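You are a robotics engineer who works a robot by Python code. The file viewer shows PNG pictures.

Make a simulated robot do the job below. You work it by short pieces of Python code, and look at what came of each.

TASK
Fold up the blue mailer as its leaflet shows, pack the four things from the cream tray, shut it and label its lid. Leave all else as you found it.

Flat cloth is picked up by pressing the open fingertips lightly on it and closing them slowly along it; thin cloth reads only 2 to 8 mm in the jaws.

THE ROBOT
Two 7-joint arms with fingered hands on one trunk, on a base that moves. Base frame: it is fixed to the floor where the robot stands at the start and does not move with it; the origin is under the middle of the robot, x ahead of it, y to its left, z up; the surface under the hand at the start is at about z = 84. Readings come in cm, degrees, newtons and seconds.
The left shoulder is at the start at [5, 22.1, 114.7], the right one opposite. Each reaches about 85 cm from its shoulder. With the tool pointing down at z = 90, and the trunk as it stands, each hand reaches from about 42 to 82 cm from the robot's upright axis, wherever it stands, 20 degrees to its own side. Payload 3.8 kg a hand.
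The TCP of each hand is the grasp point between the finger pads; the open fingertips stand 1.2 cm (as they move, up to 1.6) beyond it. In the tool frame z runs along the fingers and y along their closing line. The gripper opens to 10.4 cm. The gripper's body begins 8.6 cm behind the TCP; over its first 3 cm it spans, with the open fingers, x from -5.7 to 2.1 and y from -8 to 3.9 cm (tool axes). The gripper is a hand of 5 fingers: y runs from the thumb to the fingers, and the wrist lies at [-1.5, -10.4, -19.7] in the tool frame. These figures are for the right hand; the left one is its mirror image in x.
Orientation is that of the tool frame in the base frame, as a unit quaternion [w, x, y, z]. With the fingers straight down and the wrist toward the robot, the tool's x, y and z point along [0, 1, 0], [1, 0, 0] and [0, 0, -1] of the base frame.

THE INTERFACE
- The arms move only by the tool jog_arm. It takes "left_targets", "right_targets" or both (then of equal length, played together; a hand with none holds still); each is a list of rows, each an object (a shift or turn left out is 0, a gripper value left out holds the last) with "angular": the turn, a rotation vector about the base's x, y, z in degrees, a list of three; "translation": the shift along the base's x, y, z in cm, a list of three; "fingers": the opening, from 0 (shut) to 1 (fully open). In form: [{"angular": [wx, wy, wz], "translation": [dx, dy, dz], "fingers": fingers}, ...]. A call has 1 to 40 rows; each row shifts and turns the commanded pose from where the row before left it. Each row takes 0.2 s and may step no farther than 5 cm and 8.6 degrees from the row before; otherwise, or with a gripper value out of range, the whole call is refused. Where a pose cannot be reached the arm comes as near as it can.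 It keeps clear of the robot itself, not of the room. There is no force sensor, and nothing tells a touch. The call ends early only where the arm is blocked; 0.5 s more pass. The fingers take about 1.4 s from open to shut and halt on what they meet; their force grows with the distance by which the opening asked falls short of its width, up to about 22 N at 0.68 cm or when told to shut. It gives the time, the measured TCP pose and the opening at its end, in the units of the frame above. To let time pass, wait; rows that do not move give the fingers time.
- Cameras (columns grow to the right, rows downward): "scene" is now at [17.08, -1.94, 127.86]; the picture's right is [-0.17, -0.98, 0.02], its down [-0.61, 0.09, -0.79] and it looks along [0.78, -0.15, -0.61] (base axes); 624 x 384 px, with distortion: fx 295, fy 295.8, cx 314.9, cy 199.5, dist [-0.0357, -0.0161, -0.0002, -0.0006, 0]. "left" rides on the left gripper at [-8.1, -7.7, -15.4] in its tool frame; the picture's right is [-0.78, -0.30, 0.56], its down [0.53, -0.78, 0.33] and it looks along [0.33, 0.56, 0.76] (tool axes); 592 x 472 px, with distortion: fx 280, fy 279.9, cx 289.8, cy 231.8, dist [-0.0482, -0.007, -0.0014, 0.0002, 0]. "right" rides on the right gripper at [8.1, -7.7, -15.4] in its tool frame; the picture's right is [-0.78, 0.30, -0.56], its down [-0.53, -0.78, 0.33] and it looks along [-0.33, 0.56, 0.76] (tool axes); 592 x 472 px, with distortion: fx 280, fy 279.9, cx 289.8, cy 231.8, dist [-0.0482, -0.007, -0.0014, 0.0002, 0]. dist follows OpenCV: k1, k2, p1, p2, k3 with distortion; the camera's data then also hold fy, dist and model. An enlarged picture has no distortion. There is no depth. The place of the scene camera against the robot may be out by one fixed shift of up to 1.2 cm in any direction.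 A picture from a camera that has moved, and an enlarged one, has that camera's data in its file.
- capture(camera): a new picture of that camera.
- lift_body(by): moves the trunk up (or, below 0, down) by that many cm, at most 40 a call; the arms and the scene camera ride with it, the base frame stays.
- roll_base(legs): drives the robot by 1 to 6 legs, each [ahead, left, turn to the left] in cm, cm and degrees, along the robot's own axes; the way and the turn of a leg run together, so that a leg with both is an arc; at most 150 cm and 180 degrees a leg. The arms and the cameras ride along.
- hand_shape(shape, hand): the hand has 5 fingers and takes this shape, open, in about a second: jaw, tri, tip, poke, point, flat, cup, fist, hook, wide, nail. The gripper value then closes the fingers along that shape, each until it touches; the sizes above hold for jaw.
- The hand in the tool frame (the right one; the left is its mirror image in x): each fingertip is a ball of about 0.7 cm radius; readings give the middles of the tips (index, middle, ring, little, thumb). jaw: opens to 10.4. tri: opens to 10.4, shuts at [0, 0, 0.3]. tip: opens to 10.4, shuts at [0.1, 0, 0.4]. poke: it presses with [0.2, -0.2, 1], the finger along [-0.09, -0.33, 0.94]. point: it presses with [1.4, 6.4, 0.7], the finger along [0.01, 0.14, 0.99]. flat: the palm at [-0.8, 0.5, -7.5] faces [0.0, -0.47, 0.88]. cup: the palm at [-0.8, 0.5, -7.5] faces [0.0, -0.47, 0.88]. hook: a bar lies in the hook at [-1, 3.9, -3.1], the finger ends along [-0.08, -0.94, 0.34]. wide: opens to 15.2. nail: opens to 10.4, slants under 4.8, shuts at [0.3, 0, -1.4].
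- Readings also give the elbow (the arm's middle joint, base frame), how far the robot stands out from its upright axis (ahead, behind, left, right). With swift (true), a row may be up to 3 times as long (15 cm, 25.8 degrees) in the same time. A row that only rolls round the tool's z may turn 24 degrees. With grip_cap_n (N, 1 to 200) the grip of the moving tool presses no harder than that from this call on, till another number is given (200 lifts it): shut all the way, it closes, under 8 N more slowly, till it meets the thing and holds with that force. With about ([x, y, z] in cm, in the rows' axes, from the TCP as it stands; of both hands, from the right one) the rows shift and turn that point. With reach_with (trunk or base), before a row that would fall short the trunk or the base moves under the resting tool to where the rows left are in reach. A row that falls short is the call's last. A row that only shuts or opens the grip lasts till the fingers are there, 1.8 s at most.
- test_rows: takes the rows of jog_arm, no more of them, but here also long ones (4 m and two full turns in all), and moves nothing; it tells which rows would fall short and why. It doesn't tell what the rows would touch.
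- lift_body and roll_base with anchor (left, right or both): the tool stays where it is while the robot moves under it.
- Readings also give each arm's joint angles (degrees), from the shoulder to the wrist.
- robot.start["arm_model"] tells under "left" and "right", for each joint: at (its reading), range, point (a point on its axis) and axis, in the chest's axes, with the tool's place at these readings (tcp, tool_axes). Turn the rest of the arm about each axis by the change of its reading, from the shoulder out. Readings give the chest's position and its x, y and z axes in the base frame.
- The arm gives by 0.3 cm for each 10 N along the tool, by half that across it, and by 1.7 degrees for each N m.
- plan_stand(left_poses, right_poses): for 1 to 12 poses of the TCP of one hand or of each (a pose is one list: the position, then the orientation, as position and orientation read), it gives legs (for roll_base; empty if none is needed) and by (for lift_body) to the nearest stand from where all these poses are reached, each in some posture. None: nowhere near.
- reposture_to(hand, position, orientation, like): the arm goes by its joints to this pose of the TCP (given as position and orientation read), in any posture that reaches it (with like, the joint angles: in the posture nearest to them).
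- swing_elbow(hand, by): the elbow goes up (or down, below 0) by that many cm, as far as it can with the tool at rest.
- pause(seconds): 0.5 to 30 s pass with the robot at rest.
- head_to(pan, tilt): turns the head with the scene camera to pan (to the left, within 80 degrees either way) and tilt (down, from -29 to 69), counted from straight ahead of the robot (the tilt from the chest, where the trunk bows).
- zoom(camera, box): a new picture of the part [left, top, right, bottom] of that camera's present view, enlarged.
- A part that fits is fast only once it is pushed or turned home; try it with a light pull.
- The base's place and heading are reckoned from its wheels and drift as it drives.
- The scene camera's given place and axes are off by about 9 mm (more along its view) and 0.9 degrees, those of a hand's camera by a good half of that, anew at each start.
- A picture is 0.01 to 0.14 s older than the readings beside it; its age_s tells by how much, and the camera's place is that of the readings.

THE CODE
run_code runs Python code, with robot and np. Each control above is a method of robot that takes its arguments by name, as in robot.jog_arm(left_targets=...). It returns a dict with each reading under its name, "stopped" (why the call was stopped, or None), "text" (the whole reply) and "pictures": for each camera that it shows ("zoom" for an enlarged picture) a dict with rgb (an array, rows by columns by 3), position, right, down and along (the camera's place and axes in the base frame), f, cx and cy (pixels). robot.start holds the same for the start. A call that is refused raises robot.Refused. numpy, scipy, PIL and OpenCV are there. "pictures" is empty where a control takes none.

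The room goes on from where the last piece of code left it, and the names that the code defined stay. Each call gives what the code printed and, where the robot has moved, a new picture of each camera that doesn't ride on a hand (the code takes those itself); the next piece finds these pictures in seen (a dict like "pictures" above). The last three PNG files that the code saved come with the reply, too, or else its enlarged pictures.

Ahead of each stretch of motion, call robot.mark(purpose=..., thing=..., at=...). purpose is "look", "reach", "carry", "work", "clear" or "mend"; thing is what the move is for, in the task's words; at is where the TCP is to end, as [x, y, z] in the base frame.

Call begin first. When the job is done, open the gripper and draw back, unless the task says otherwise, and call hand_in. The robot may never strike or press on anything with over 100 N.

Request:
begin()

```text
The code runs in /workdir/runs/start0.
time: 0.0
left_position: [45.75, 21.72, 95.25]
left_orientation: [0.0, 0.706, 0.708, 0.0]
left_width: 10.36
left_shape: jaw
left_fingertips: [[-0.55, 5.76, 0.35], [1.17, 5.9, 0.47], [2.77, 6.05, -0.01], [4.27, 5.73, -1.91], [0.01, -5.89, 0.26]]
left_joint angles: [27.0, 24.1, -5.7, 132.8, 22.1, -109.6, 21.4]
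left_elbow: [16.67, 33.8, 90.36]
right_position: [46.49, -17.6, 97.68]
right_orientation: [0.001, 0.707, 0.707, 0.0]
right_width: 10.37
right_shape: jaw
right_fingertips: [[0.57, 5.79, 0.29], [-1.11, 5.9, 0.41], [-2.79, 5.89, -0.04], [-4.33, 5.73, -1.91], [-0.12, -5.91, 0.17]]
right_joint angles: [35.8, 22.1, -14.2, 131.0, 20.6, -114.4, 27.4]
right_elbow: [19.97, -32.49, 91.58]
trunk travel left (down, up): [-22.5, 23.1]
robot x, y, heading: [-0.07, 0.18, 0.1]
stands out: [54.1, 31.6, 40.5, 39.0]
chest position: [1.09, -0.04, 115.33]
chest axes: [[0.99, 0.0, -0.141], [0.0, 1.0, 0.0], [0.141, 0.0, 0.99]]
head pan, tilt: [-10.0, 29.8]
at 0 s; pictures: scene
```

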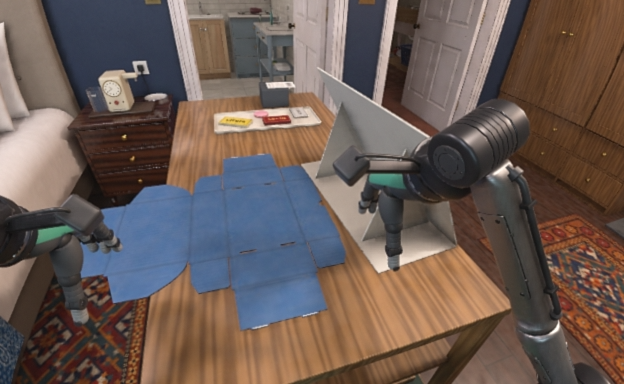

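```python
import numpy as np, cv2, json, os
from PIL import Image
print(robot.start.keys())
for k,v in robot.start.items():
    if k not in('pictures',): print(k, v)
p=robot.start['pictures']['scene']
print({k:v for k,v in p.items() if k!='rgb'})
r=robot.capture(camera='left'); Image.fromarray(r['pictures']['left']['rgb']).save('l.png')
r=robot.capture(camera='right'); Image.fromarray(r['pictures']['right']['rgb']).save('r.png')
r=robot.zoom(camera='scene',box=[60,120,380,340]); print(r['text']); Image.fromarray(r['pictures']['zoom']['rgb']).save('z.png')
print(os.getcwd())
```

```text
dict_keys(['stopped', 'text', 'time', 'left_position', 'left_orientation', 'left_width', 'left_shape', 'left_fingertips', 'left_joint angles', 'left_elbow', 'right_position', 'right_orientation', 'right_width', 'right_shape', 'right_fingertips', 'right_joint angles', 'right_elbow', 'trunk travel left (down, up)', 'robot x, y, heading', 'stands out', 'chest position', 'chest axes', 'head pan, tilt', 'pictures', 'arm_model'])
stopped None
text time: 0.0
left_position: [45.75, 21.72, 95.25]
left_orientation: [0.0, 0.706, 0.708, 0.0]
left_width: 10.36
left_shape: jaw
left_fingertips: [[-0.55, 5.76, 0.35], [1.17, 5.9, 0.47], [2.77, 6.05, -0.01], [4.27, 5.73, -1.91], [0.01, -5.89, 0.26]]
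left_joint angles: [27.0, 24.1, -5.7, 132.8, 22.1, -109.6, 21.4]
left_elbow: [16.67, 33.8, 90.36]
right_position: [46.49, -17.6, 97.68]
right_orientation: [0.001, 0.707, 0.707, 0.0]
right_width: 10.37
right_shape: jaw
right_fingertips: [[0.57, 5.79, 0.29], [-1.11, 5.9, 0.41], [-2.79, 5.89, -0.04], [-4.33, 5.73, -1.91], [-0.12, -5.91, 0.17]]
right_joint angles: [35.8, 22.1, -14.2, 131.0, 20.6, -114.4, 27.4]
right_elbow: [19.97, -32.49, 91.58]
trunk travel left (down, up): [-22.5, 23.1]
robot x, y, heading: [-0.07, 0.18, 0.1]
stands out: [54.1, 31.6, 40.5, 39.0]
chest position: [1.09, -0.04, 115.33]
chest axes: [[0.99, 0.0, -0.141], [0.0, 1.0, 0.0], [0.141, 0.0, 0.99]]
head pan, tilt: [-10.0, 29.8]
time 0.0
left_position [45.75, 21.72, 95.25]
left_orientation [0.0, 0.706, 0.708, 0.0]
left_width 10.36
left_shape jaw
left_fingertips [[-0.55, 5.76, 0.35], [1.17, 5.9, 0.47], [2.77, 6.05, -0.01], [4.27, 5.73, -1.91], [0.01, -5.89, 0.26]]
left_joint angles [27.0, 24.1, -5.7, 132.8, 22.1, -109.6, 21.4]
left_elbow [16.67, 33.8, 90.36]
right_position [46.49, -17.6, 97.68]
right_orientation [0.001, 0.707, 0.707, 0.0]
right_width 10.37
right_shape jaw
right_fingertips [[0.57, 5.79, 0.29], [-1.11, 5.9, 0.41], [-2.79, 5.89, -0.04], [-4.33, 5.73, -1.91], [-0.12, -5.91, 0.17]]
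right_joint angles [35.8, 22.1, -14.2, 131.0, 20.6, -114.4, 27.4]
right_elbow [19.97, -32.49, 91.58]
trunk travel left (down, up) [-22.5, 23.1]
robot x, y, heading [-0.07, 0.18, 0.1]
stands out [54.1, 31.6, 40.5, 39.0]
chest position [1.09, -0.04, 115.33]
chest axes [[0.99, 0.0, -0.141], [0.0, 1.0, 0.0], [0.141, 0.0, 0.99]]
head pan, tilt [-10.0, 29.8]
arm_model {'left': {'at': [26.98, 24.05, -5.67, 132.82, 22.11, -109.56, 21.36], 'range': [[-66.0, 170.0], [-23.0, 147.0], [-147.0, 147.0], [2.0, 144.0], [-164.0, 164.0], [-115.0, 115.0], [-172.0, 172.0]], 'point': [[3.97, 15.21, 0.02], [3.97, 22.11, 0.02], [7.6, 25.68, -7.11], [18.75, 33.74, -22.51], [25.48, 30.84, -14.43], [34.0, 23.19, 4.7], [37.9, 23.19, 0.82]], 'axis': [[0.0, -1.0, 0.0], [0.8911, 0.0, 0.4538], [-0.4144, -0.4076, 0.8137], [0.096, -0.9087, -0.4063], [-0.3821, 0.3432, -0.858], [-0.257, -0.9313, -0.2581], [-0.7085, -0.0001, 0.7057]], 'slides': [False, False, False, False, False, False, False], 'tcp': [47.12, 21.69, -13.35], 'tool_axes': [[0.0, 1.0, 0.0001], [0.99, 0.0, 0.1411], [0.1411, 0.0001, -0.99]]}, 'right': {'at': [35.81, 22.09, -14.23, 131.04, 20.59, -114.44, 27.38], 'range': [[-66.0, 170.0], [-23.0, 147.0], [-147.0, 147.0], [2.0, 144.0], [-164.0, 164.0], [-115.0, 115.0], [-172.0, 172.0]], 'point': [[3.97, -15.21, 0.02], [3.97, -22.11, 0.02], [8.72, -25.41, -6.56], [22.29, -32.42, -20.46], [28.05, -28.42, -12.1], [34.23, -19.08, 7.18], [38.13, -19.08, 3.3]], 'axis': [[0.0, -1.0, 0.0], [-0.8108, 0.0, -0.5853], [0.5423, -0.3761, -0.7513], [-0.0141, -0.8982, 0.4394], [0.2774, 0.4187, 0.8647], [0.3246, -0.888, 0.3258], [0.7085, 0.0001, -0.7057]], 'slides': [False, False, False, False, False, False, False], 'tcp': [47.36, -17.58, -10.87], 'tool_axes': [[0.0, 1.0, 0.0], [0.99, 0.0, 0.1411], [0.1411, 0.0001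, -0.99]]}}
{'position': array([ 17.08,  -1.94, 127.86]), 'right': array([-0.1716, -0.9849,  0.0245]), 'down': array([-0.6068,  0.0861, -0.7902]), 'along': array([ 0.7761, -0.1505, -0.6124]), 'f': 295.0, 'cx': 314.9, 'cy': 199.5, 'fy': 295.8, 'dist': array([-0.0357, -0.0161, -0.0002, -0.0006,  0.    ]), 'model': 'radial', 'age_s': 0.03}
1.65 times; it has an f, cx and cy of its own
/workdir/runs/start0
at 0 s; pictures: l.png, r.png, z.png
```

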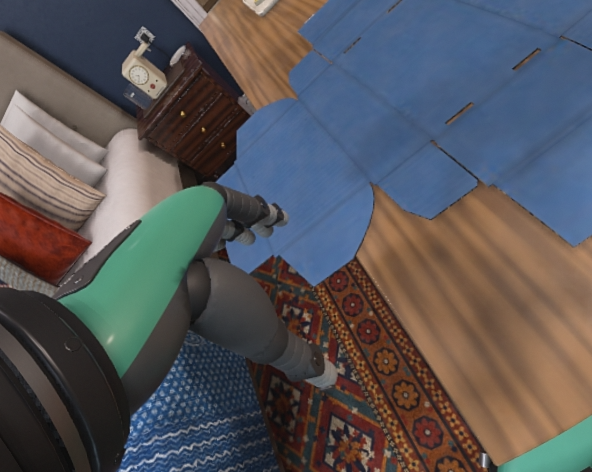

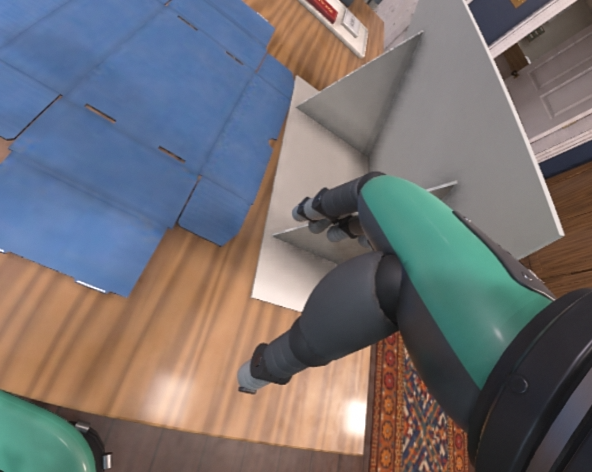

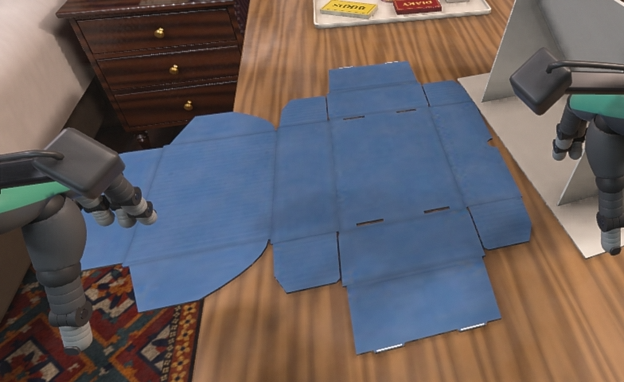

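```python
def save(r,cam,name):
    p=r['pictures'][cam]; Image.fromarray(p['rgb']).save(name); return p
def zoom(cam,box,name='z.png'):
    r=robot.zoom(camera=cam,box=box); p=r['pictures']['zoom']; Image.fromarray(p['rgb']).save(name); return p
z1=zoom('scene',[200,65,340,150],'z1.png')
z2=zoom('scene',[280,50,520,290],'z2.png')
z3=zoom('scene',[250,70,310,115],'z3.png')
```

```text
at 0 s; pictures: z1.png, z2.png, z3.png
```

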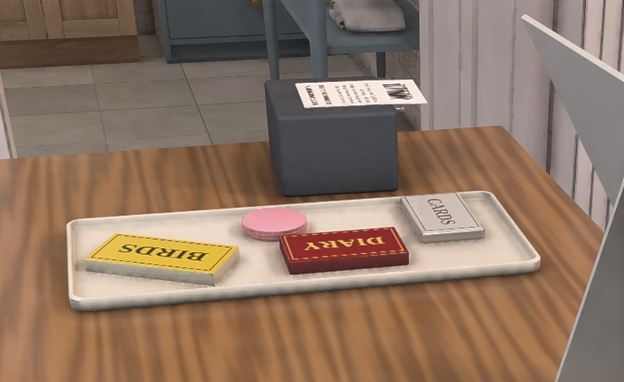

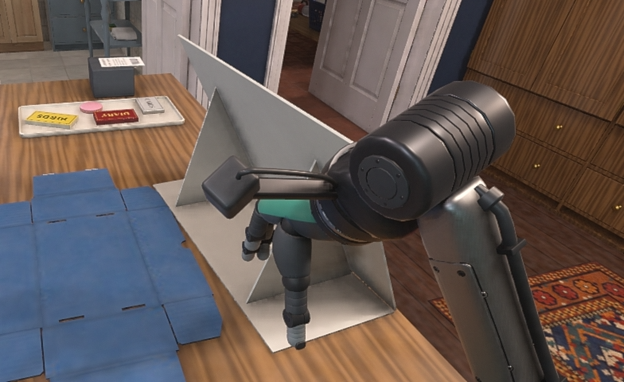

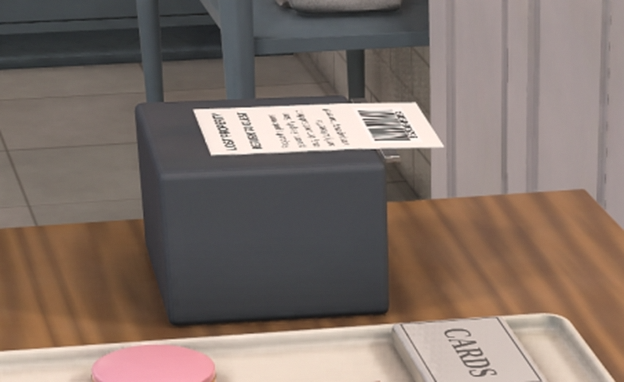

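```python
def ray(p,uv):
    uv=np.atleast_2d(np.array(uv,float))
    K=np.array([[p['f'],0,p['cx']],[0,p.get('fy',p['f']),p['cy']],[0,0,1]])
    d=np.array(p.get('dist',np.zeros(5)),float)
    n=cv2.undistortPoints(uv.reshape(-1,1,2),K,d).reshape(-1,2)
    R=np.array([p['right'],p['down'],p['along']])
    v=np.c_[n,np.ones(len(n))]@R
    return v/np.linalg.norm(v,axis=1)[:,None]
def onz(p,uv,z=84):
    v=ray(p,uv); o=np.array(p['position'])
    return o+v*((z-o[2])/v[:,2])[:,None]
def proj(p,P):
    P=np.atleast_2d(np.array(P,float))
    R=np.array([p['right'],p['down'],p['along']])
    c=(P-np.array(p['position']))@R.T
    K=np.array([[p['f'],0,p['cx']],[0,p.get('fy',p['f']),p['cy']],[0,0,1]])
    d=np.array(p.get('dist',np.zeros(5)),float)
    return cv2.projectPoints(c,np.zeros(3),np.zeros(3),K,d)[0].reshape(-1,2)
def tri(obs):
    A=np.zeros((3,3));b=np.zeros(3);L=[]
    for p,uv in obs:
        v=ray(p,uv)[0];o=np.array(p['position']);M=np.eye(3)-np.outer(v,v);A+=M;b+=M@o;L.append((M,o))
    X=np.linalg.solve(A,b)
    return X,[round(float(np.linalg.norm(M@(X-o))),2) for M,o in L]
np.set_printoptions(precision=2,suppress=True,linewidth=160)
S0=robot.start['pictures']['scene']
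L0=robot.capture(camera='left')['pictures']['left']; R0=robot.capture(camera='right')['pictures']['right']
print('table',onz(S0,[[511,309],[313,93],[180,101],[141,383],[250,383]]))
print('stand',onz(S0,[[379,272],[457,245],[302,164]]))
print('mailer',onz(S0,[[241,330],[328,311],[224,160],[270,153],[198,294],[346,262],[112,302]]))
def ortho(p,x0,x1,y0,y1,z=84,s=8,name=None,grid=10):
    xs=np.arange(x1,x0,-1/s); ys=np.arange(y1,y0,-1/s)
    X,Y=np.meshgrid(xs,ys,indexing='ij')
    P=np.c_[X.ravel(),Y.ravel(),np.full(X.size,z)]
    R=np.array([p['right'],p['down'],p['along']]); c=(P-np.array(p['position']))@R.T
    n=c[:,:2]/np.maximum(c[:,2:],1e-3); r2=(n**2).sum(1); d=np.array(p.get('dist',np.zeros(5)),float)
    rad=1+d[0]*r2+d[1]*r2**2
    u=(n[:,0]*rad+2*d[2]*n[:,0]*n[:,1]+d[3]*(r2+2*n[:,0]**2))*p['f']+p['cx']
    v=(n[:,1]*rad+d[2]*(r2+2*n[:,1]**2)+2*d[3]*n[:,0]*n[:,1])*p.get('fy',p['f'])+p['cy']
    u[(c[:,2]<=0)|(r2>2.5)]=-10
    im=cv2.remap(np.ascontiguousarray(p['rgb']),u.reshape(X.shape).astype('f4'),v.reshape(X.shape).astype('f4'),cv2.INTER_CUBIC)
    if grid:
        for x in np.arange(np.ceil(x0/grid)*grid,x1,grid):
            r=int(round((x1-x)*s)); 
            cv2.putText(im,f'{x:g}',(2,r-2),0,0.4,(255,255,0),1)
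            for y in np.arange(np.ceil(y0/grid)*grid,y1,grid):
                cv2.drawMarker(im,(int(round((y1-y)*s)),r),(255,255,0),cv2.MARKER_CROSS,7,1)
        for y in np.arange(np.ceil(y0/grid)*grid,y1,grid):
            cv2.putText(im,f'{y:g}',(int((y1-y)*s)+2,12),0,0.4,(255,255,0),1)
    if name: Image.fromarray(im).save(name)
    return im
ortho(S0,20,170,-60,60,s=6,name='o.png');
ortho(L0,30,110,-30,55,s=8,name='o2.png');ortho(R0,20,110,-55,30,s=8,name='o3.png');
```

```text
table [[ 37.97 -40.68  84.  ]
 [150.89 -25.48  84.  ]
 [147.23  32.    84.  ]
 [ 35.98  17.65  84.  ]
 [ 33.98   2.95  84.  ]]
stand [[ 49.32 -20.78  84.  ]
 [ 53.34 -39.35  84.  ]
 [ 89.52 -11.9   84.  ]]
mailer [[ 41.88   4.25  84.  ]
 [ 43.    -9.74  84.  ]
 [ 94.76  10.22  84.  ]
 [ 97.16  -3.18  84.  ]
 [ 49.52  11.63  84.  ]
 [ 52.6  -15.28  84.  ]
 [ 49.85  25.81  84.  ]]
at 0 s; pictures: o.png, o2.png, o3.png
```

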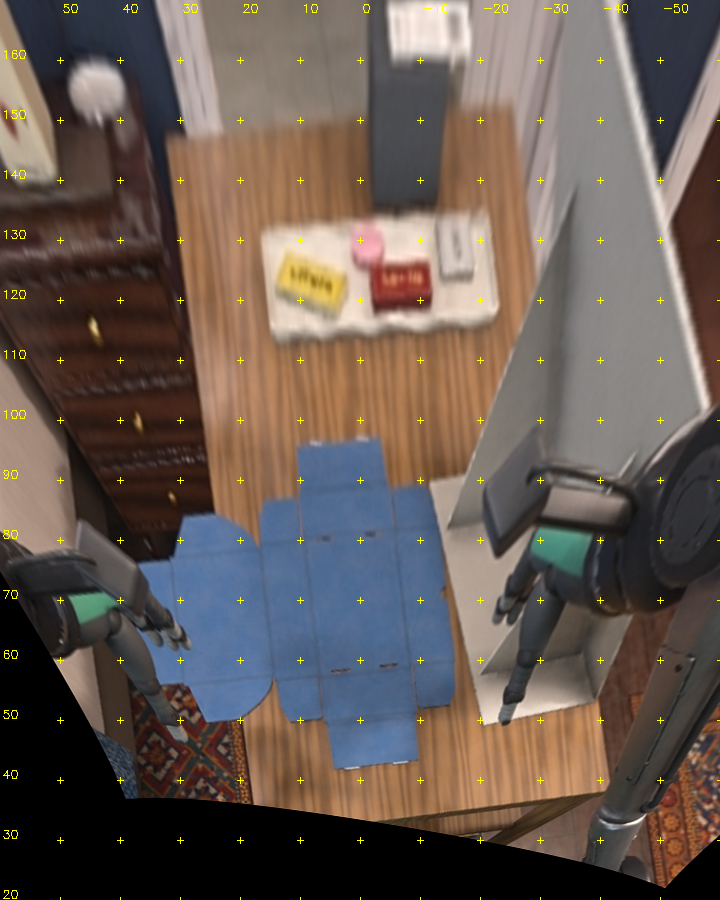

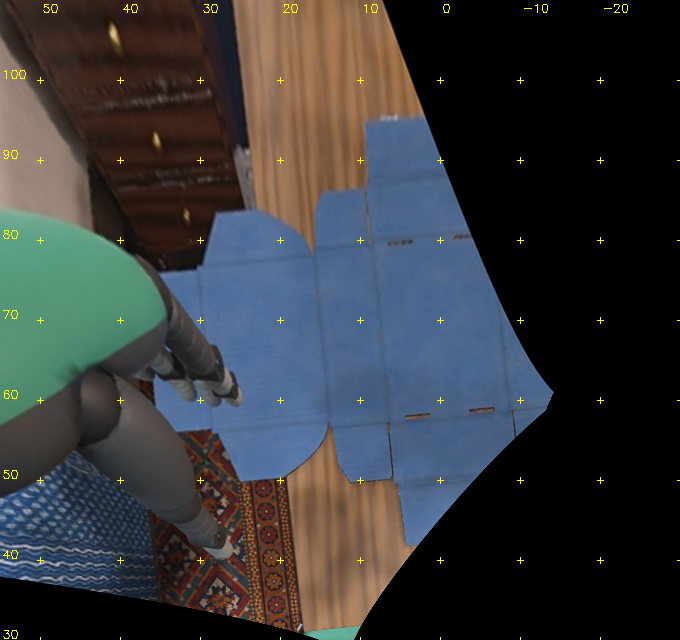

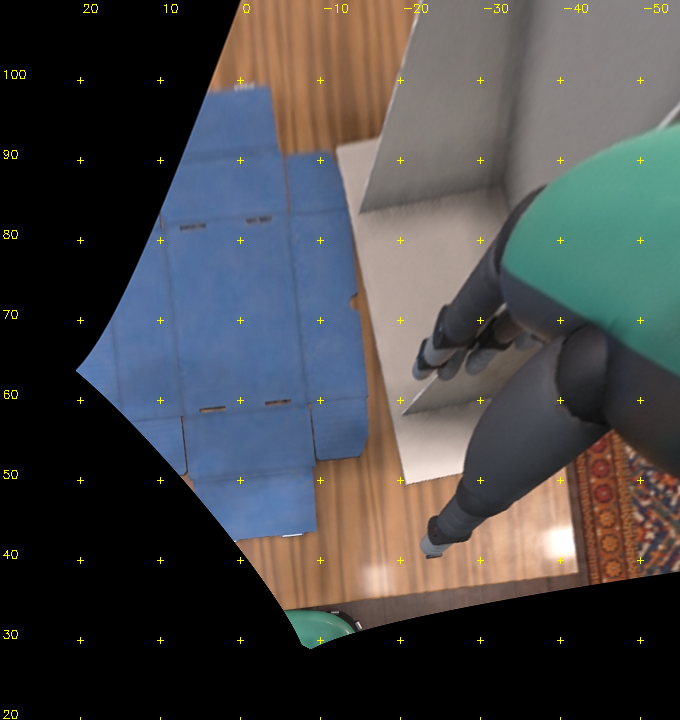

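```python
print(tri([(S0,(457,245)),(R0,(380,330))]))
robot.mark(purpose='look',thing='floor beside the table',at=[46.5,-17.6,97.7])
r=robot.head_to(pan=-50,tilt=35); print(r['text'])
S1=r['pictures']['scene'] if r['pictures'] else robot.capture(camera='scene')['pictures']['scene']
```

```text
(array([ 52.84, -38.86,  85.84]), [0.96, 0.96])
time: 1.5
left_position: [45.75, 21.72, 95.25]
left_orientation: [0.0, 0.706, 0.708, 0.0]
left_width: 10.36
left_shape: jaw
left_fingertips: [[-0.55, 5.76, 0.35], [1.17, 5.9, 0.47], [2.77, 6.05, -0.01], [4.27, 5.73, -1.91], [0.01, -5.89, 0.26]]
left_joint angles: [27.0, 24.1, -5.7, 132.8, 22.1, -109.6, 21.4]
left_elbow: [16.67, 33.8, 90.36]
right_position: [46.49, -17.6, 97.68]
right_orientation: [0.001, 0.707, 0.707, 0.0]
right_width: 10.37
right_shape: jaw
right_fingertips: [[0.57, 5.79, 0.29], [-1.11, 5.9, 0.41], [-2.79, 5.89, -0.04], [-4.33, 5.73, -1.91], [-0.12, -5.91, 0.17]]
right_joint angles: [35.8, 22.1, -14.2, 131.0, 20.6, -114.4, 27.4]
right_elbow: [19.97, -32.49, 91.58]
trunk travel left (down, up): [-22.5, 23.1]
robot x, y, heading: [-0.07, 0.18, 0.1]
stands out: [54.1, 31.6, 40.5, 39.0]
chest position: [1.09, -0.04, 115.33]
chest axes: [[0.99, 0.0, -0.141], [0.0, 1.0, 0.0], [0.141, 0.0, 0.99]]
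head pan, tilt: [-50.1, 35.0]
at 1 s; pictures: scene
```

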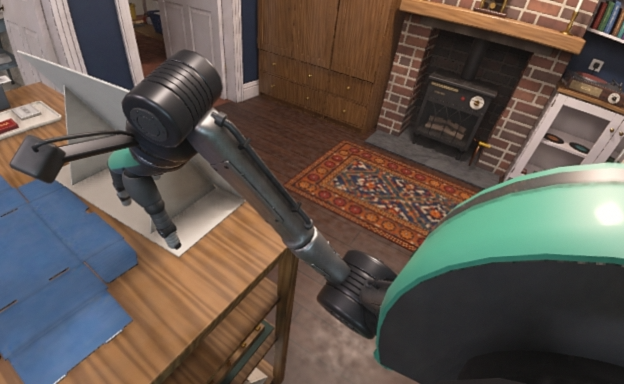

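```python
from scipy.spatial.transform import Rotation as Rot, Slerp
def q2R(q): return Rot.from_quat([q[1],q[2],q[3],q[0]])
def R2q(R): q=R.as_quat(); return [float(q[3]),float(q[0]),float(q[1]),float(q[2])]
RD=Rot.from_matrix(np.array([[0,1,0],[1,0,0],[0,0,-1.]]).T)
def rz(a): return Rot.from_euler('z',a,degrees=True)
def ry(a): return Rot.from_euler('y',a,degrees=True)
def rx(a): return Rot.from_euler('x',a,degrees=True)
ST={}
CMD={}
def upd(r):
    global ST
    ST={k:v for k,v in r.items() if k not in('pictures',)}
def meas(h): return np.array(ST[h+'_position']),q2R(ST[h+'_orientation'])
upd(r)
for h in('left','right'): CMD[h]=[*meas(h),1.0]
# stand geometry
def onplane(p,uv,P0,n):
    v=ray(p,uv); o=np.array(p['position']); n=np.array(n,float)
    return o+v*(((np.array(P0)-o)@n)/(v@n))[:,None]
print('near top',onplane(R0,(563,235),(49.3,-20.8,84),(0.977,0.21,0)))
print('far top',onplane(S0,(318,68),(89.5,-11.9,84),(0.977,0.21,0)))
CAMT={'right':(np.array([8.1,-7.7,-15.4]),np.array([[-0.78,0.30,-0.56],[-0.53,-0.78,0.33],[-0.33,0.56,0.76]])),
      'left':(np.array([-8.1,-7.7,-15.4]),np.array([[-0.78,-0.30,0.56],[0.53,-0.78,0.33],[0.33,0.56,0.76]]))}
for h,P in(('right',R0),('left',L0)):
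    p,R=meas(h); CAMT[h]=(R.inv().apply(P['position']-p),R.inv().apply(np.array([P['right'],P['down'],P['along']]))); print(CAMT[h])
def vcam(h,p,R):
    o,A=CAMT[h]; A=R.apply(A)
    return dict(position=np.array(p)+R.apply(o),right=A[0],down=A[1],along=A[2],f=280,fy=279.9,cx=289.8,cy=231.8,dist=R0['dist'])
board=np.array([[53.3,-39.35,84],[93.5,-30.5,84],[91,-19,115],[51,-28,115]])
for p,R in [((42,-52,106),rz(55)*ry(-25)*RD),((42,-50,104),rz(45)*ry(-25)*RD),((42,-50,104),rz(60)*ry(-35)*RD)]:
    c=vcam('right',p,R); print(c['position'],c['along'],proj(c,board).round(0).tolist())
```

```text
near top [[ 50.15 -24.75 110.81]]
far top [[ 90.37 -15.92 109.77]]
(array([  8.09,  -7.68, -15.63]), array([[-0.78,  0.3 , -0.56],
       [-0.53, -0.78,  0.33],
       [-0.33,  0.56,  0.76]]))
(array([ -8.17,  -7.56, -15.66]), array([[-0.78, -0.3 ,  0.56],
       [ 0.54, -0.78,  0.33],
       [ 0.33,  0.56,  0.76]]))
[ 27.59 -58.47 116.92] [ 0.75  0.49 -0.46] [[214.0, 289.0], [329.0, 256.0], [388.0, 142.0], [301.0, 70.0]]
[ 26.69 -53.87 114.92] [ 0.82  0.35 -0.46] [[209.0, 284.0], [314.0, 232.0], [369.0, 110.0], [294.0, 37.0]]
[ 27.37 -59.17 112.4 ] [ 0.73  0.61 -0.31] [[218.0, 327.0], [332.0, 297.0], [384.0, 181.0], [309.0, 102.0]]
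at 1 s; pictures: none, as the robot has not moved
```

```python
def seg_n(p0,R0_,p1,R1,v,w):
    return max(1,int(np.ceil(max(np.linalg.norm(np.array(p1)-p0)/v,np.degrees((R1*R0_.inv()).magnitude())/w)-1e-6)))
def build(wl=None,wr=None,v=4.0,w=7.5):
    """wl/wr: equal-length lists of waypoints (p,R,g[,n]); None entries keep the value. returns rows + end poses"""
    W={'left':wl,'right':wr}; H=[h for h in W if W[h] is not None]
    cur={h:list(CMD[h]) for h in H}; rows={h:[] for h in H}; poses={h:[] for h in H}
    for i in range(len(W[H[0]])):
        tg={};n=1
        for h in H:
            x=W[h][i]
            if x is None: x=(None,None,None)
            x=list(x)+[None]*(4-len(x))
            t=[np.array(x[0],float) if x[0] is not None else cur[h][0], x[1] if x[1] is not None else cur[h][1], x[2] if x[2] is not None else cur[h][2]]
            tg[h]=t; n=max(n,seg_n(cur[h][0],cur[h][1],t[0],t[1],v,w),x[3] or 1)
        for h in H:
            dp=(tg[h][0]-cur[h][0])/n; dr=(tg[h][1]*cur[h][1].inv()).as_rotvec(degrees=True)/n
            for k in range(n):
                g=cur[h][2]+(tg[h][2]-cur[h][2])*(k+1)/n
                rows[h].append(dict(translation=[float(a) for a in dp],angular=[float(a) for a in dr],fingers=float(np.clip(g,0,1))))
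                poses[h].append((cur[h][0]+dp*(k+1),Rot.from_rotvec(dr*(k+1),degrees=True)*cur[h][1],g))
            cur[h]=tg[h]
    return rows,poses
def test(wl=None,wr=None,**k):
    rows,_=build(wl,wr,**k)
    r=robot.test_rows(**{h+'_targets':rows[h][:40] for h in rows}); print(len(list(rows.values())[0]),'rows:',r['text'][:900]); return r
def status(r=None):
    for h in('left','right'):
        p,R=meas(h); print(h,p,'err',p-CMD[h][0],'rot err',(R*CMD[h][1].inv()).as_rotvec(degrees=True).round(1),'w',ST[h+'_width'],'J',ST[h+'_joint angles'],'elb',ST[h+'_elbow'])
    print('t',ST['time'],'chest',ST['chest position'],'base',ST['robot x, y, heading'],'stopped',ST['stopped'])
def go(wl=None,wr=None,v=4.0,w=7.5,quiet=False,**kw):
    rows,poses=build(wl,wr,v,w); n=len(list(rows.values())[0]); r=None
    for i in range(0,n,40):
        r=robot.jog_arm(**{h+'_targets':rows[h][i:i+40] for h in rows},**kw); upd(r)
        for h in rows: CMD[h]=list(poses[h][min(i+40,n)-1])
        if r['stopped']:
            print('STOPPED',r['stopped']); print(r['text'][:600])
            for h in rows: CMD[h][0],CMD[h][1]=meas(h)
            break
    if not quiet: status()
    return r
def cap(cam,name=None):
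    p=robot.capture(camera=cam)['pictures'][cam]
    if name: Image.fromarray(p['rgb']).save(name)
    return p
Rl=rz(42)*ry(-22)*RD
W=[((40,-24,103),rz(8)*ry(-12)*RD,1),((39,-36,105),rz(24)*ry(-18)*RD,1),((42,-50,105),Rl,1)]
t=test(wr=W)
print(proj(vcam('right',(42,-50,105),Rl),[[53.3,-39.35,84],[93.5,-30.5,84],[90.4,-16,110],[50.2,-24.8,110.5]]))
```

```text
11 rows: right hand would fall short: row 3 (row 3: joint 4 at its end (1 is at the shoulder); short by 3.5 cm and 5.0 degrees; another posture of the arm reaches the last pose; with reach_with the robot looks for a place from which the rows are in reach)
right fingertips at the last pose, as now bent (base frame): [[45.7, -45.8, 107.0], [46.9, -47.0, 106.9], [47.9, -48.4, 107.3], [48.3, -50.1, 109.0], [38.0, -53.6, 102.7]]
[[206.03 276.65]
 [310.25 218.28]
 [342.18 102.97]
 [240.43  45.63]]
at 1 s; pictures: scene
```

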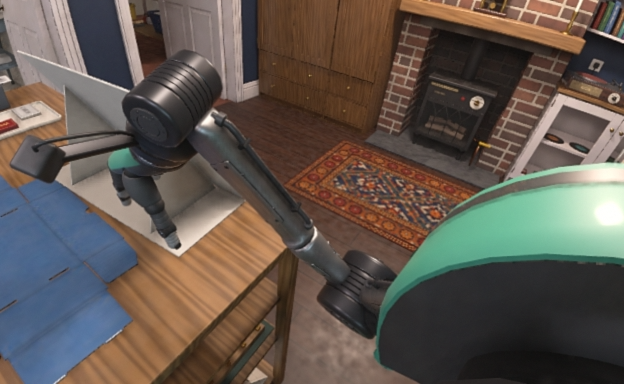

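```python
from scipy.optimize import least_squares
AM=robot.start['arm_model']
def chest():
    return np.array(ST['chest position']),np.array(ST['chest axes']).T
def fk(h,q,ch=None,pts=False):
    m=AM[h]; c,A=ch if ch is not None else chest()
    R=np.eye(3);t=np.zeros(3);P=[]
    for i in range(7):
        ax=np.array(m['axis'][i]);ax=ax/np.linalg.norm(ax);pt=np.array(m['point'][i])
        P.append(c+A@(R@pt+t))
        Ri=Rot.from_rotvec(ax*np.radians(q[i]-m['at'][i])).as_matrix()
        t=t+R@(pt-Ri@pt);R=R@Ri
    p=c+A@(R@np.array(m['tcp'])+t);Rt=Rot.from_matrix(A@R@np.array(m['tool_axes']).T)
    return (p,Rt,np.array(P)) if pts else (p,Rt)
def ik(h,p,R,q0=None,ch=None,marg=2,wq=0.004):
    rg=np.array(AM[h]['range']);lo=rg[:,0]+marg;hi=rg[:,1]-marg
    q0=np.array(ST[h+'_joint angles'] if q0 is None else q0,float)
    def f(q):
        a,b=fk(h,q,ch);return np.r_[a-p,(b*R.inv()).as_rotvec(degrees=True)*0.3,wq*(q-q0)]
    s=least_squares(f,np.clip(q0,lo+.01,hi-.01),bounds=(lo,hi),max_nfev=60)
    e=f(s.x);return s.x,np.linalg.norm(e[:3]),np.linalg.norm(e[3:6])/0.3
for h in('left','right'):
    p,R,P=fk(h,ST[h+'_joint angles'],pts=True);print(p,meas(h)[0],P)
for W in [[((44,-21,107),ry(-4)*RD,1),((44,-26,116),rz(8)*ry(-6)*RD,1),((44,-38,115),rz(24)*ry(-12)*RD,1),((45,-50,108),rz(42)*ry(-20)*RD,1)],
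          [((41,-23,98),ry(-5)*RD,1),((41,-36,101),rz(15)*ry(-8)*RD,1),((45,-51,105),rz(42)*ry(-20)*RD,1)]]:
    t=test(wr=W)
    q=None
    for x in W:
        q,e1,e2=ik('right',np.array(x[0]),x[1],q);print(q.round(0),round(e1,2),round(e2,1))
```

```text
[45.85 21.67 95.46] [45.75 21.72 95.25] [[  5.02  15.17 114.79]
 [  5.02  22.07 114.79]
 [  7.61  25.65 107.22]
 [ 16.48  33.72  90.41]
 [ 24.29  30.81  97.46]
 [ 35.42  23.15 115.19]
 [ 38.73  23.15 110.79]]
[ 46.47 -17.64  97.88] [ 46.49 -17.6   97.68] [[  5.02 -15.25 114.79]
 [  5.02 -22.15 114.79]
 [  8.8  -25.45 107.61]
 [ 20.27 -32.47  91.93]
 [ 27.16 -28.47  99.39]
 [ 36.01 -19.14 117.6 ]
 [ 39.33 -19.14 113.21]]
14 rows: every row is in reach
right fingertips at the last pose, as now bent (base frame): [[48.7, -45.8, 109.8], [49.9, -47.0, 109.8], [51.0, -48.3, 110.1], [51.4, -50.0, 111.8], [40.9, -53.6, 105.9]]
[  53.   46.  -16.  135.   51. -113.   45.] 0.0 0.0
[  65.   52.   -9.  125.   67. -113.   32.] 0.0 0.0
[  46.   48.   23.  113.   73. -111.   -5.] 0.0 0.0
[  41.   47.   36.   85.   80. -112.  -46.] 0.0 0.0
11 rows: right hand would fall short: row 2 (row 2: joint 4 at its end (1 is at the shoulder); short by 1.1 cm and 1.0 degrees; another posture of the arm reaches the last pose; with reach_with the robot looks for a place from which the rows are in reach)
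right fingertips at the last pose, as now bent (base frame): [[48.7, -46.8, 106.8], [49.9, -48.0, 106.7], [51.0, -49.4, 107.1], [51.3, -51.0, 108.8], [40.9, -54.6, 102.9]]
[  24.   29.    0.  142.   30. -113.   25.] 0.81 3.2
[  19.   28.   34.  133.   53. -110.  -10.] 0.0 0.0
[  40.   44.   40.   83.   75. -113.  -51.] 0.0 0.0
at 1 s; pictures: scene
```

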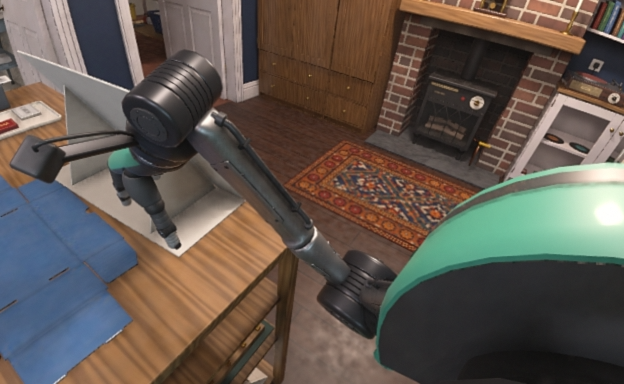

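```python
W=[((43.5,-19,99),ry(-1)*RD,0.55,2),((43,-28,102),rz(6)*ry(-4)*RD,0.15),((43,-38,104),rz(20)*ry(-10)*RD,0.1),((45,-51,106),rz(42)*ry(-20)*RD,0.1)]
t=test(wr=W)
if 'every row' in t['text']:
    robot.mark(purpose='look',thing='leaflet',at=[45,-51,106])
    go(wr=W)
    R1=cap('right','r.png')
```

```text
12 rows: every row is in reach
right fingertips at the last pose, as now bent (base frame): [[48.7, -46.8, 107.8], [49.9, -48.0, 107.8], [50.9, -49.3, 108.1], [51.3, -51.0, 109.8], [40.9, -54.6, 103.9]]
left [45.76 21.67 95.24] err [ 0.01 -0.05 -0.01] rot err [0. 0. 0.] w 10.36 J [27.0, 24.0, -5.7, 132.8, 22.1, -109.6, 21.4] elb [16.67, 33.8, 90.36]
right [ 45.15 -51.02 106.12] err [ 0.15 -0.02  0.12] rot err [ 0.  -0.   0.4] w 0.81 J [28.6, 56.1, 34.0, 82.6, 92.3, -101.3, -48.6] elb [12.63, -47.27, 101.55]
t 4.3 chest [1.1, -0.08, 115.31] base [-0.07, 0.18, 0.1] stopped None
at 4 s; pictures: scene, r.png
```

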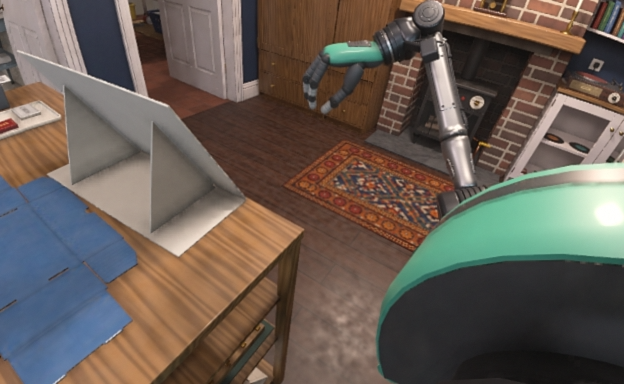

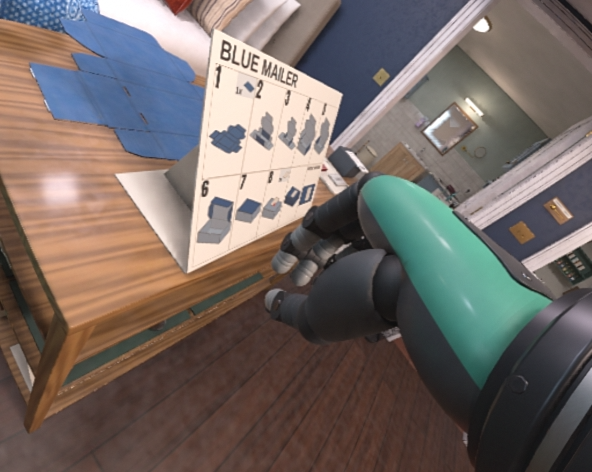

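```python
c4=np.array([[214,29],[343,93],[324,165],[188,272]],float)
# corners: top-left, top-right, bottom-right (guess), bottom-left
n=np.cross(np.array([93.5,-30.5,84])-[53.3,-39.35,84],np.array([50.2,-24.8,110.5])-[53.3,-39.35,84]);n/=np.linalg.norm(n)
B=onplane(R1,c4,[53.3,-39.35,84],n);print(B)
O=B[0];eu=(B[1]-B[0]);Lu=np.linalg.norm(eu);eu/=Lu;ev=B[3]-B[0];Lv=np.linalg.norm(ev);ev/=Lv;print(Lu,Lv,eu@ev)
def rect(p,O,eu,ev,u0,u1,v0,v1,s):
    U,V=np.meshgrid(np.arange(u0,u1,1/s),np.arange(v0,v1,1/s))
    P=O+U.reshape(-1,1)*eu+V.reshape(-1,1)*ev
    R=np.array([p['right'],p['down'],p['along']]); c=(P-np.array(p['position']))@R.T
    u=c[:,0]/c[:,2]*p['f']+p['cx'];v=c[:,1]/c[:,2]*p.get('fy',p['f'])+p['cy']
    return cv2.remap(np.ascontiguousarray(p['rgb']),u.reshape(U.shape).astype('f4'),v.reshape(U.shape).astype('f4'),cv2.INTER_CUBIC)
def leaf(u0,u1,v0,v1,s,name):
    uv=proj(R1,[O+a*eu+b*ev for a in(u0,u1) for b in(v0,v1)])
    box=[int(uv[:,0].min()-2),int(uv[:,1].min()-2),int(uv[:,0].max()+2),int(uv[:,1].max()+2)]
    z=robot.zoom(camera='right',box=box)['pictures']['zoom']
    Image.fromarray(rect(z,O,eu,ev,u0,u1,v0,v1,s)).save(name)
leaf(0,Lu,0,Lv,25,'a.png')
zoom('right',[200,60,290,170],'b.png');zoom('right',[265,85,345,165],'c.png');
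```

```text
[[ 49.91 -24.84 110.53]
 [ 92.46 -15.4  110.66]
 [ 95.66 -23.42  95.49]
 [ 53.44 -39.19  84.23]]
43.586667001047736 30.168477184943935 0.008824053476314733
at 4 s; pictures: a.png, b.png, c.png
```

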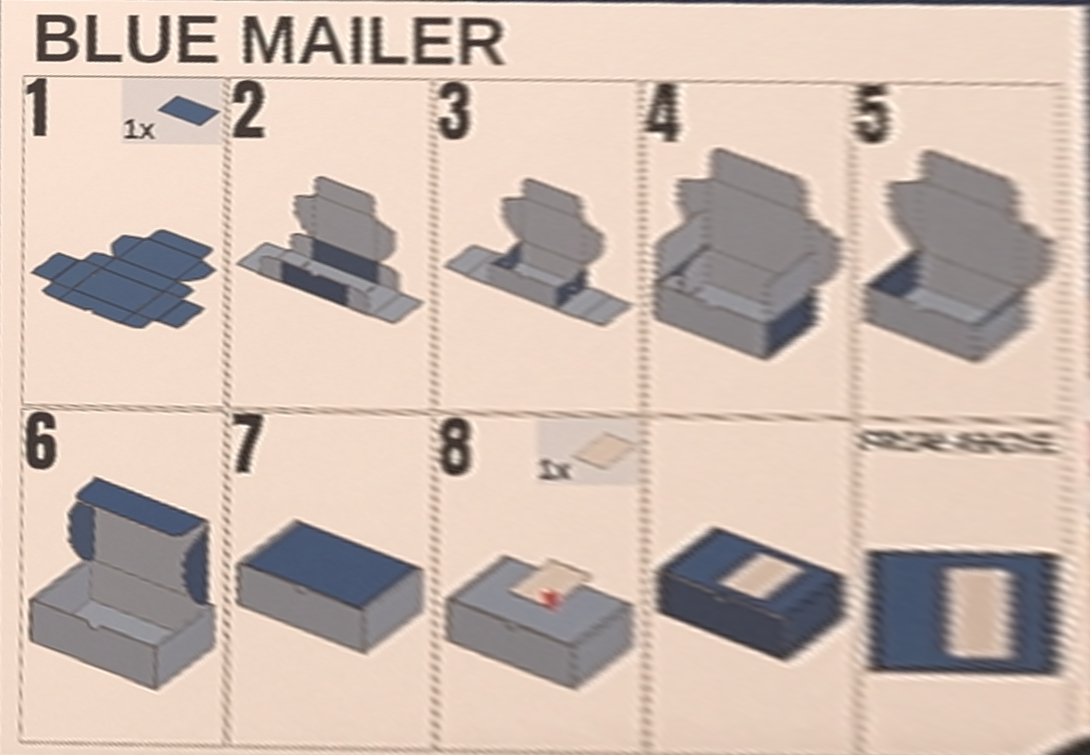

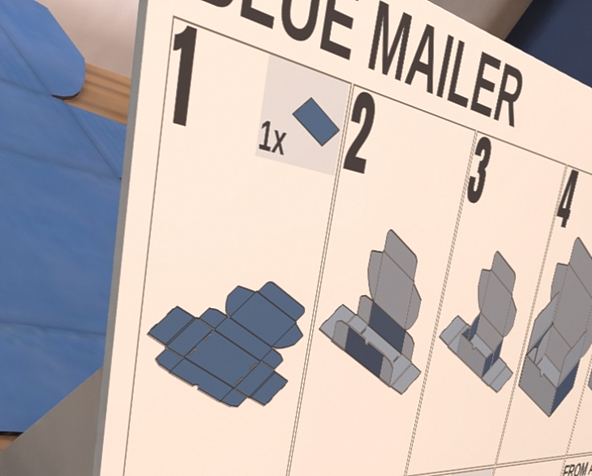

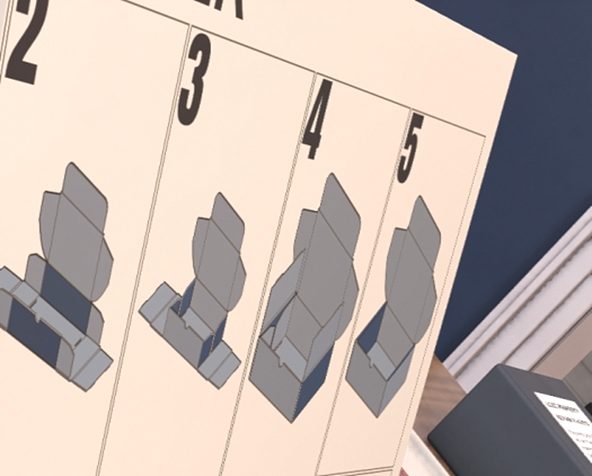

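```python
leaf(25,Lu,15.5,Lv,55,'a.png')
leaf(0,26,15.5,Lv,42,'b.png')
leaf(8,Lu,3,17,32,'c.png')
```

```text
at 4 s; pictures: a.png, b.png, c.png
```

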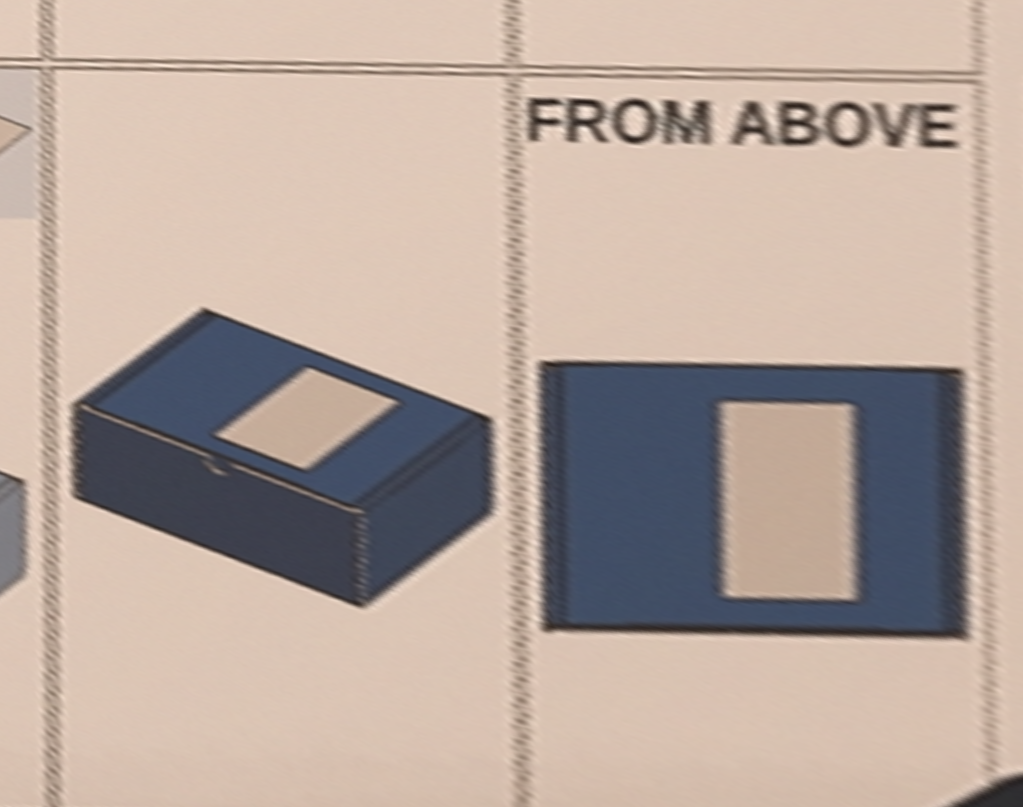

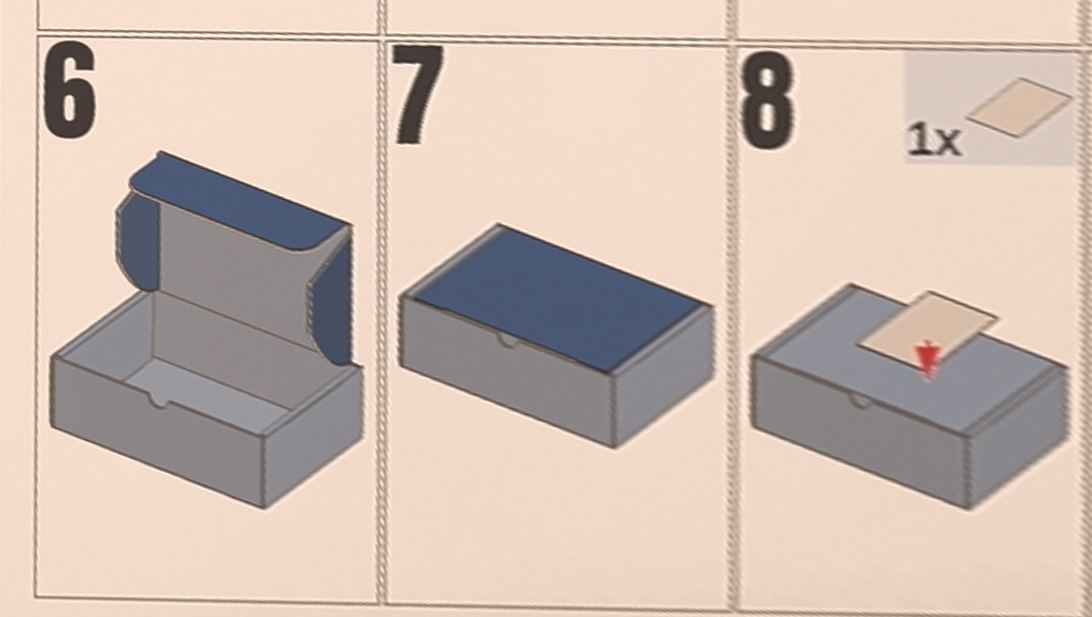

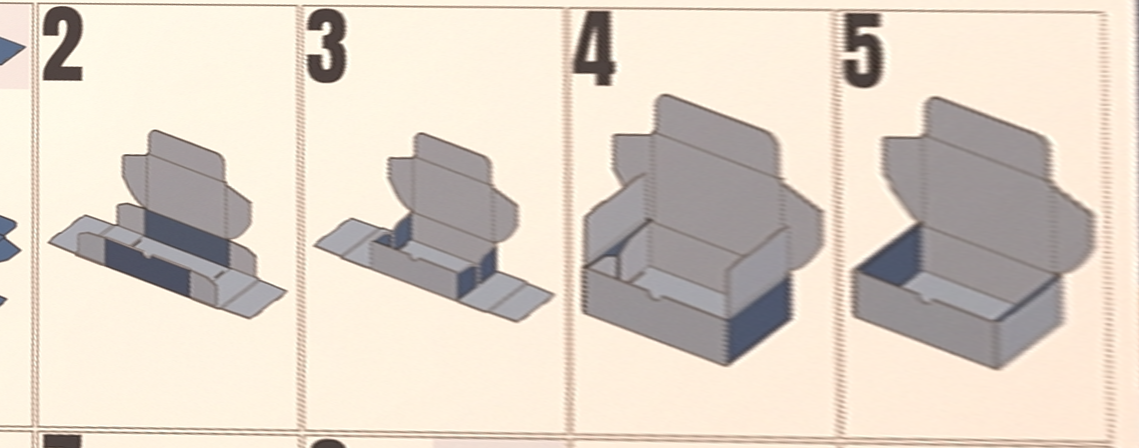

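```python
ZR1a=zoom('right',[20,40,130,140],'a.png')
ZR1b=zoom('right',[100,90,210,175],'b.png')
ZR1c=zoom('right',[50,0,210,110],'c.png')
```

```text
at 4 s; pictures: a.png, b.png, c.png
```

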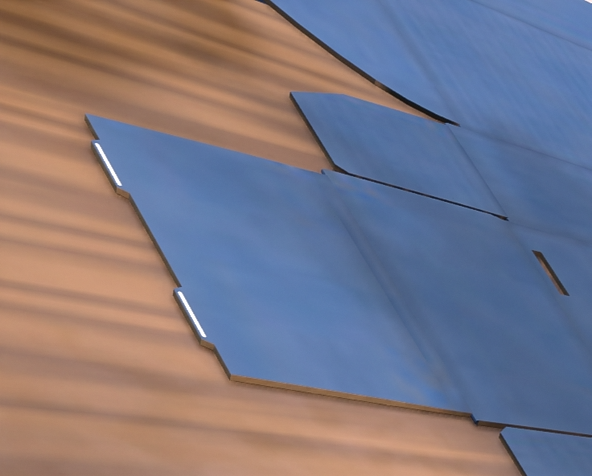

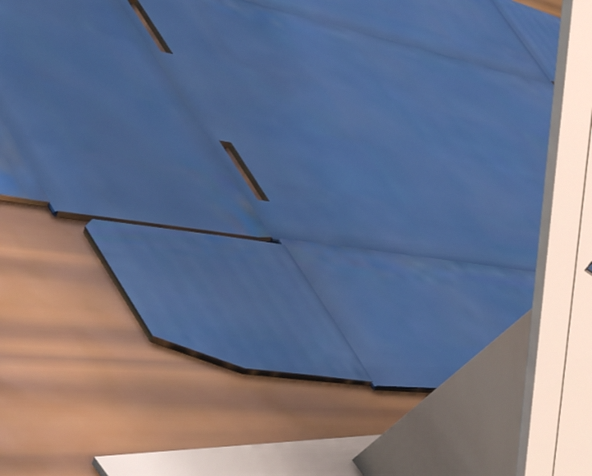

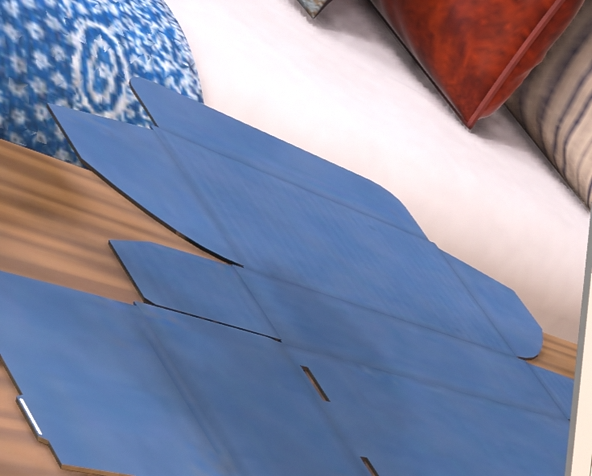

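```python
ZL0a=zoom('left',[360,90,592,270],'a.png')
ZL0b=zoom('left',[200,120,400,300],'b.png')
ZL0c=zoom('left',[220,0,420,160],'c.png')
ZL0d=zoom('left',[392,0,592,160],'d.png')
```

```text
at 4 s; pictures: b.png, c.png, d.png
```

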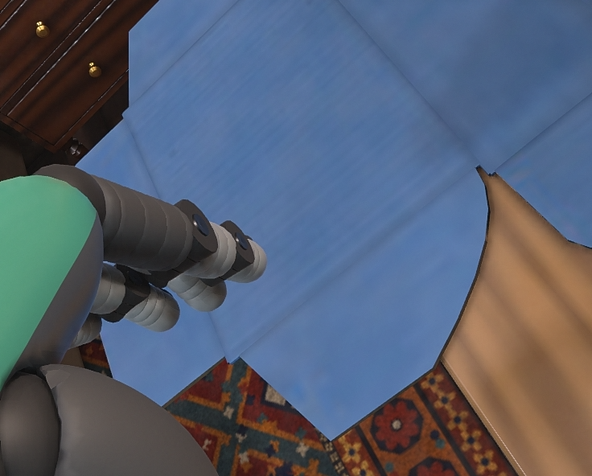

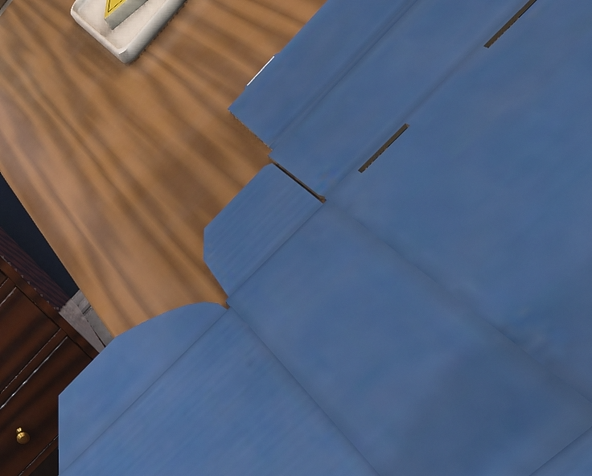

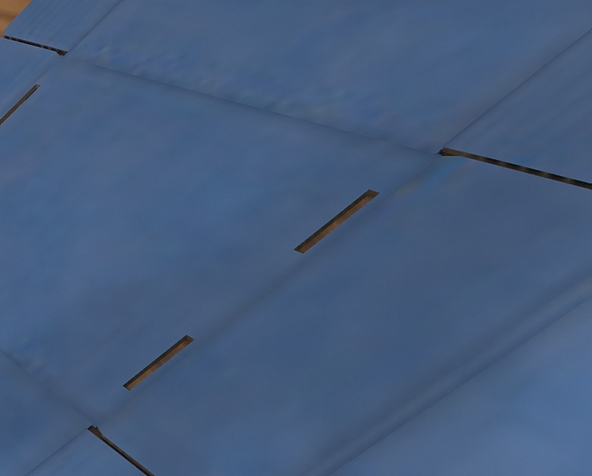

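```python
robot.mark(purpose='look',thing='blue mailer',at=[45,-51,106])
r=robot.head_to(pan=3,tilt=36); upd(r)
S2=cap('scene')
print({k:v for k,v in S2.items() if k!='rgb'})
def up(p,name,k=2,box=None):
    im=p['rgb'] if box is None else p['rgb'][box[1]:box[3],box[0]:box[2]]
    Image.fromarray(cv2.resize(np.ascontiguousarray(im),None,fx=k,fy=k,interpolation=cv2.INTER_CUBIC)).save(name)
ZS2a=zoom('scene',[250,175,440,320],'a.png')
ZS2b=zoom('scene',[250,105,420,210],'b.png')
ZS2c=zoom('scene',[130,130,310,260],'c.png')
```

```text
{'position': array([ 16.62,   0.56, 126.68]), 'right': array([ 0.05, -1.  , -0.01]), 'down': array([-0.7 , -0.03, -0.72]), 'along': array([ 0.72,  0.04, -0.7 ]), 'f': 295.0, 'cx': 314.9, 'cy': 199.5, 'fy': 295.8, 'dist': array([-0.04, -0.02, -0.  , -0.  ,  0.  ]), 'model': 'radial', 'age_s': 0.026}
at 6 s; pictures: scene, a.png, b.png, c.png
```

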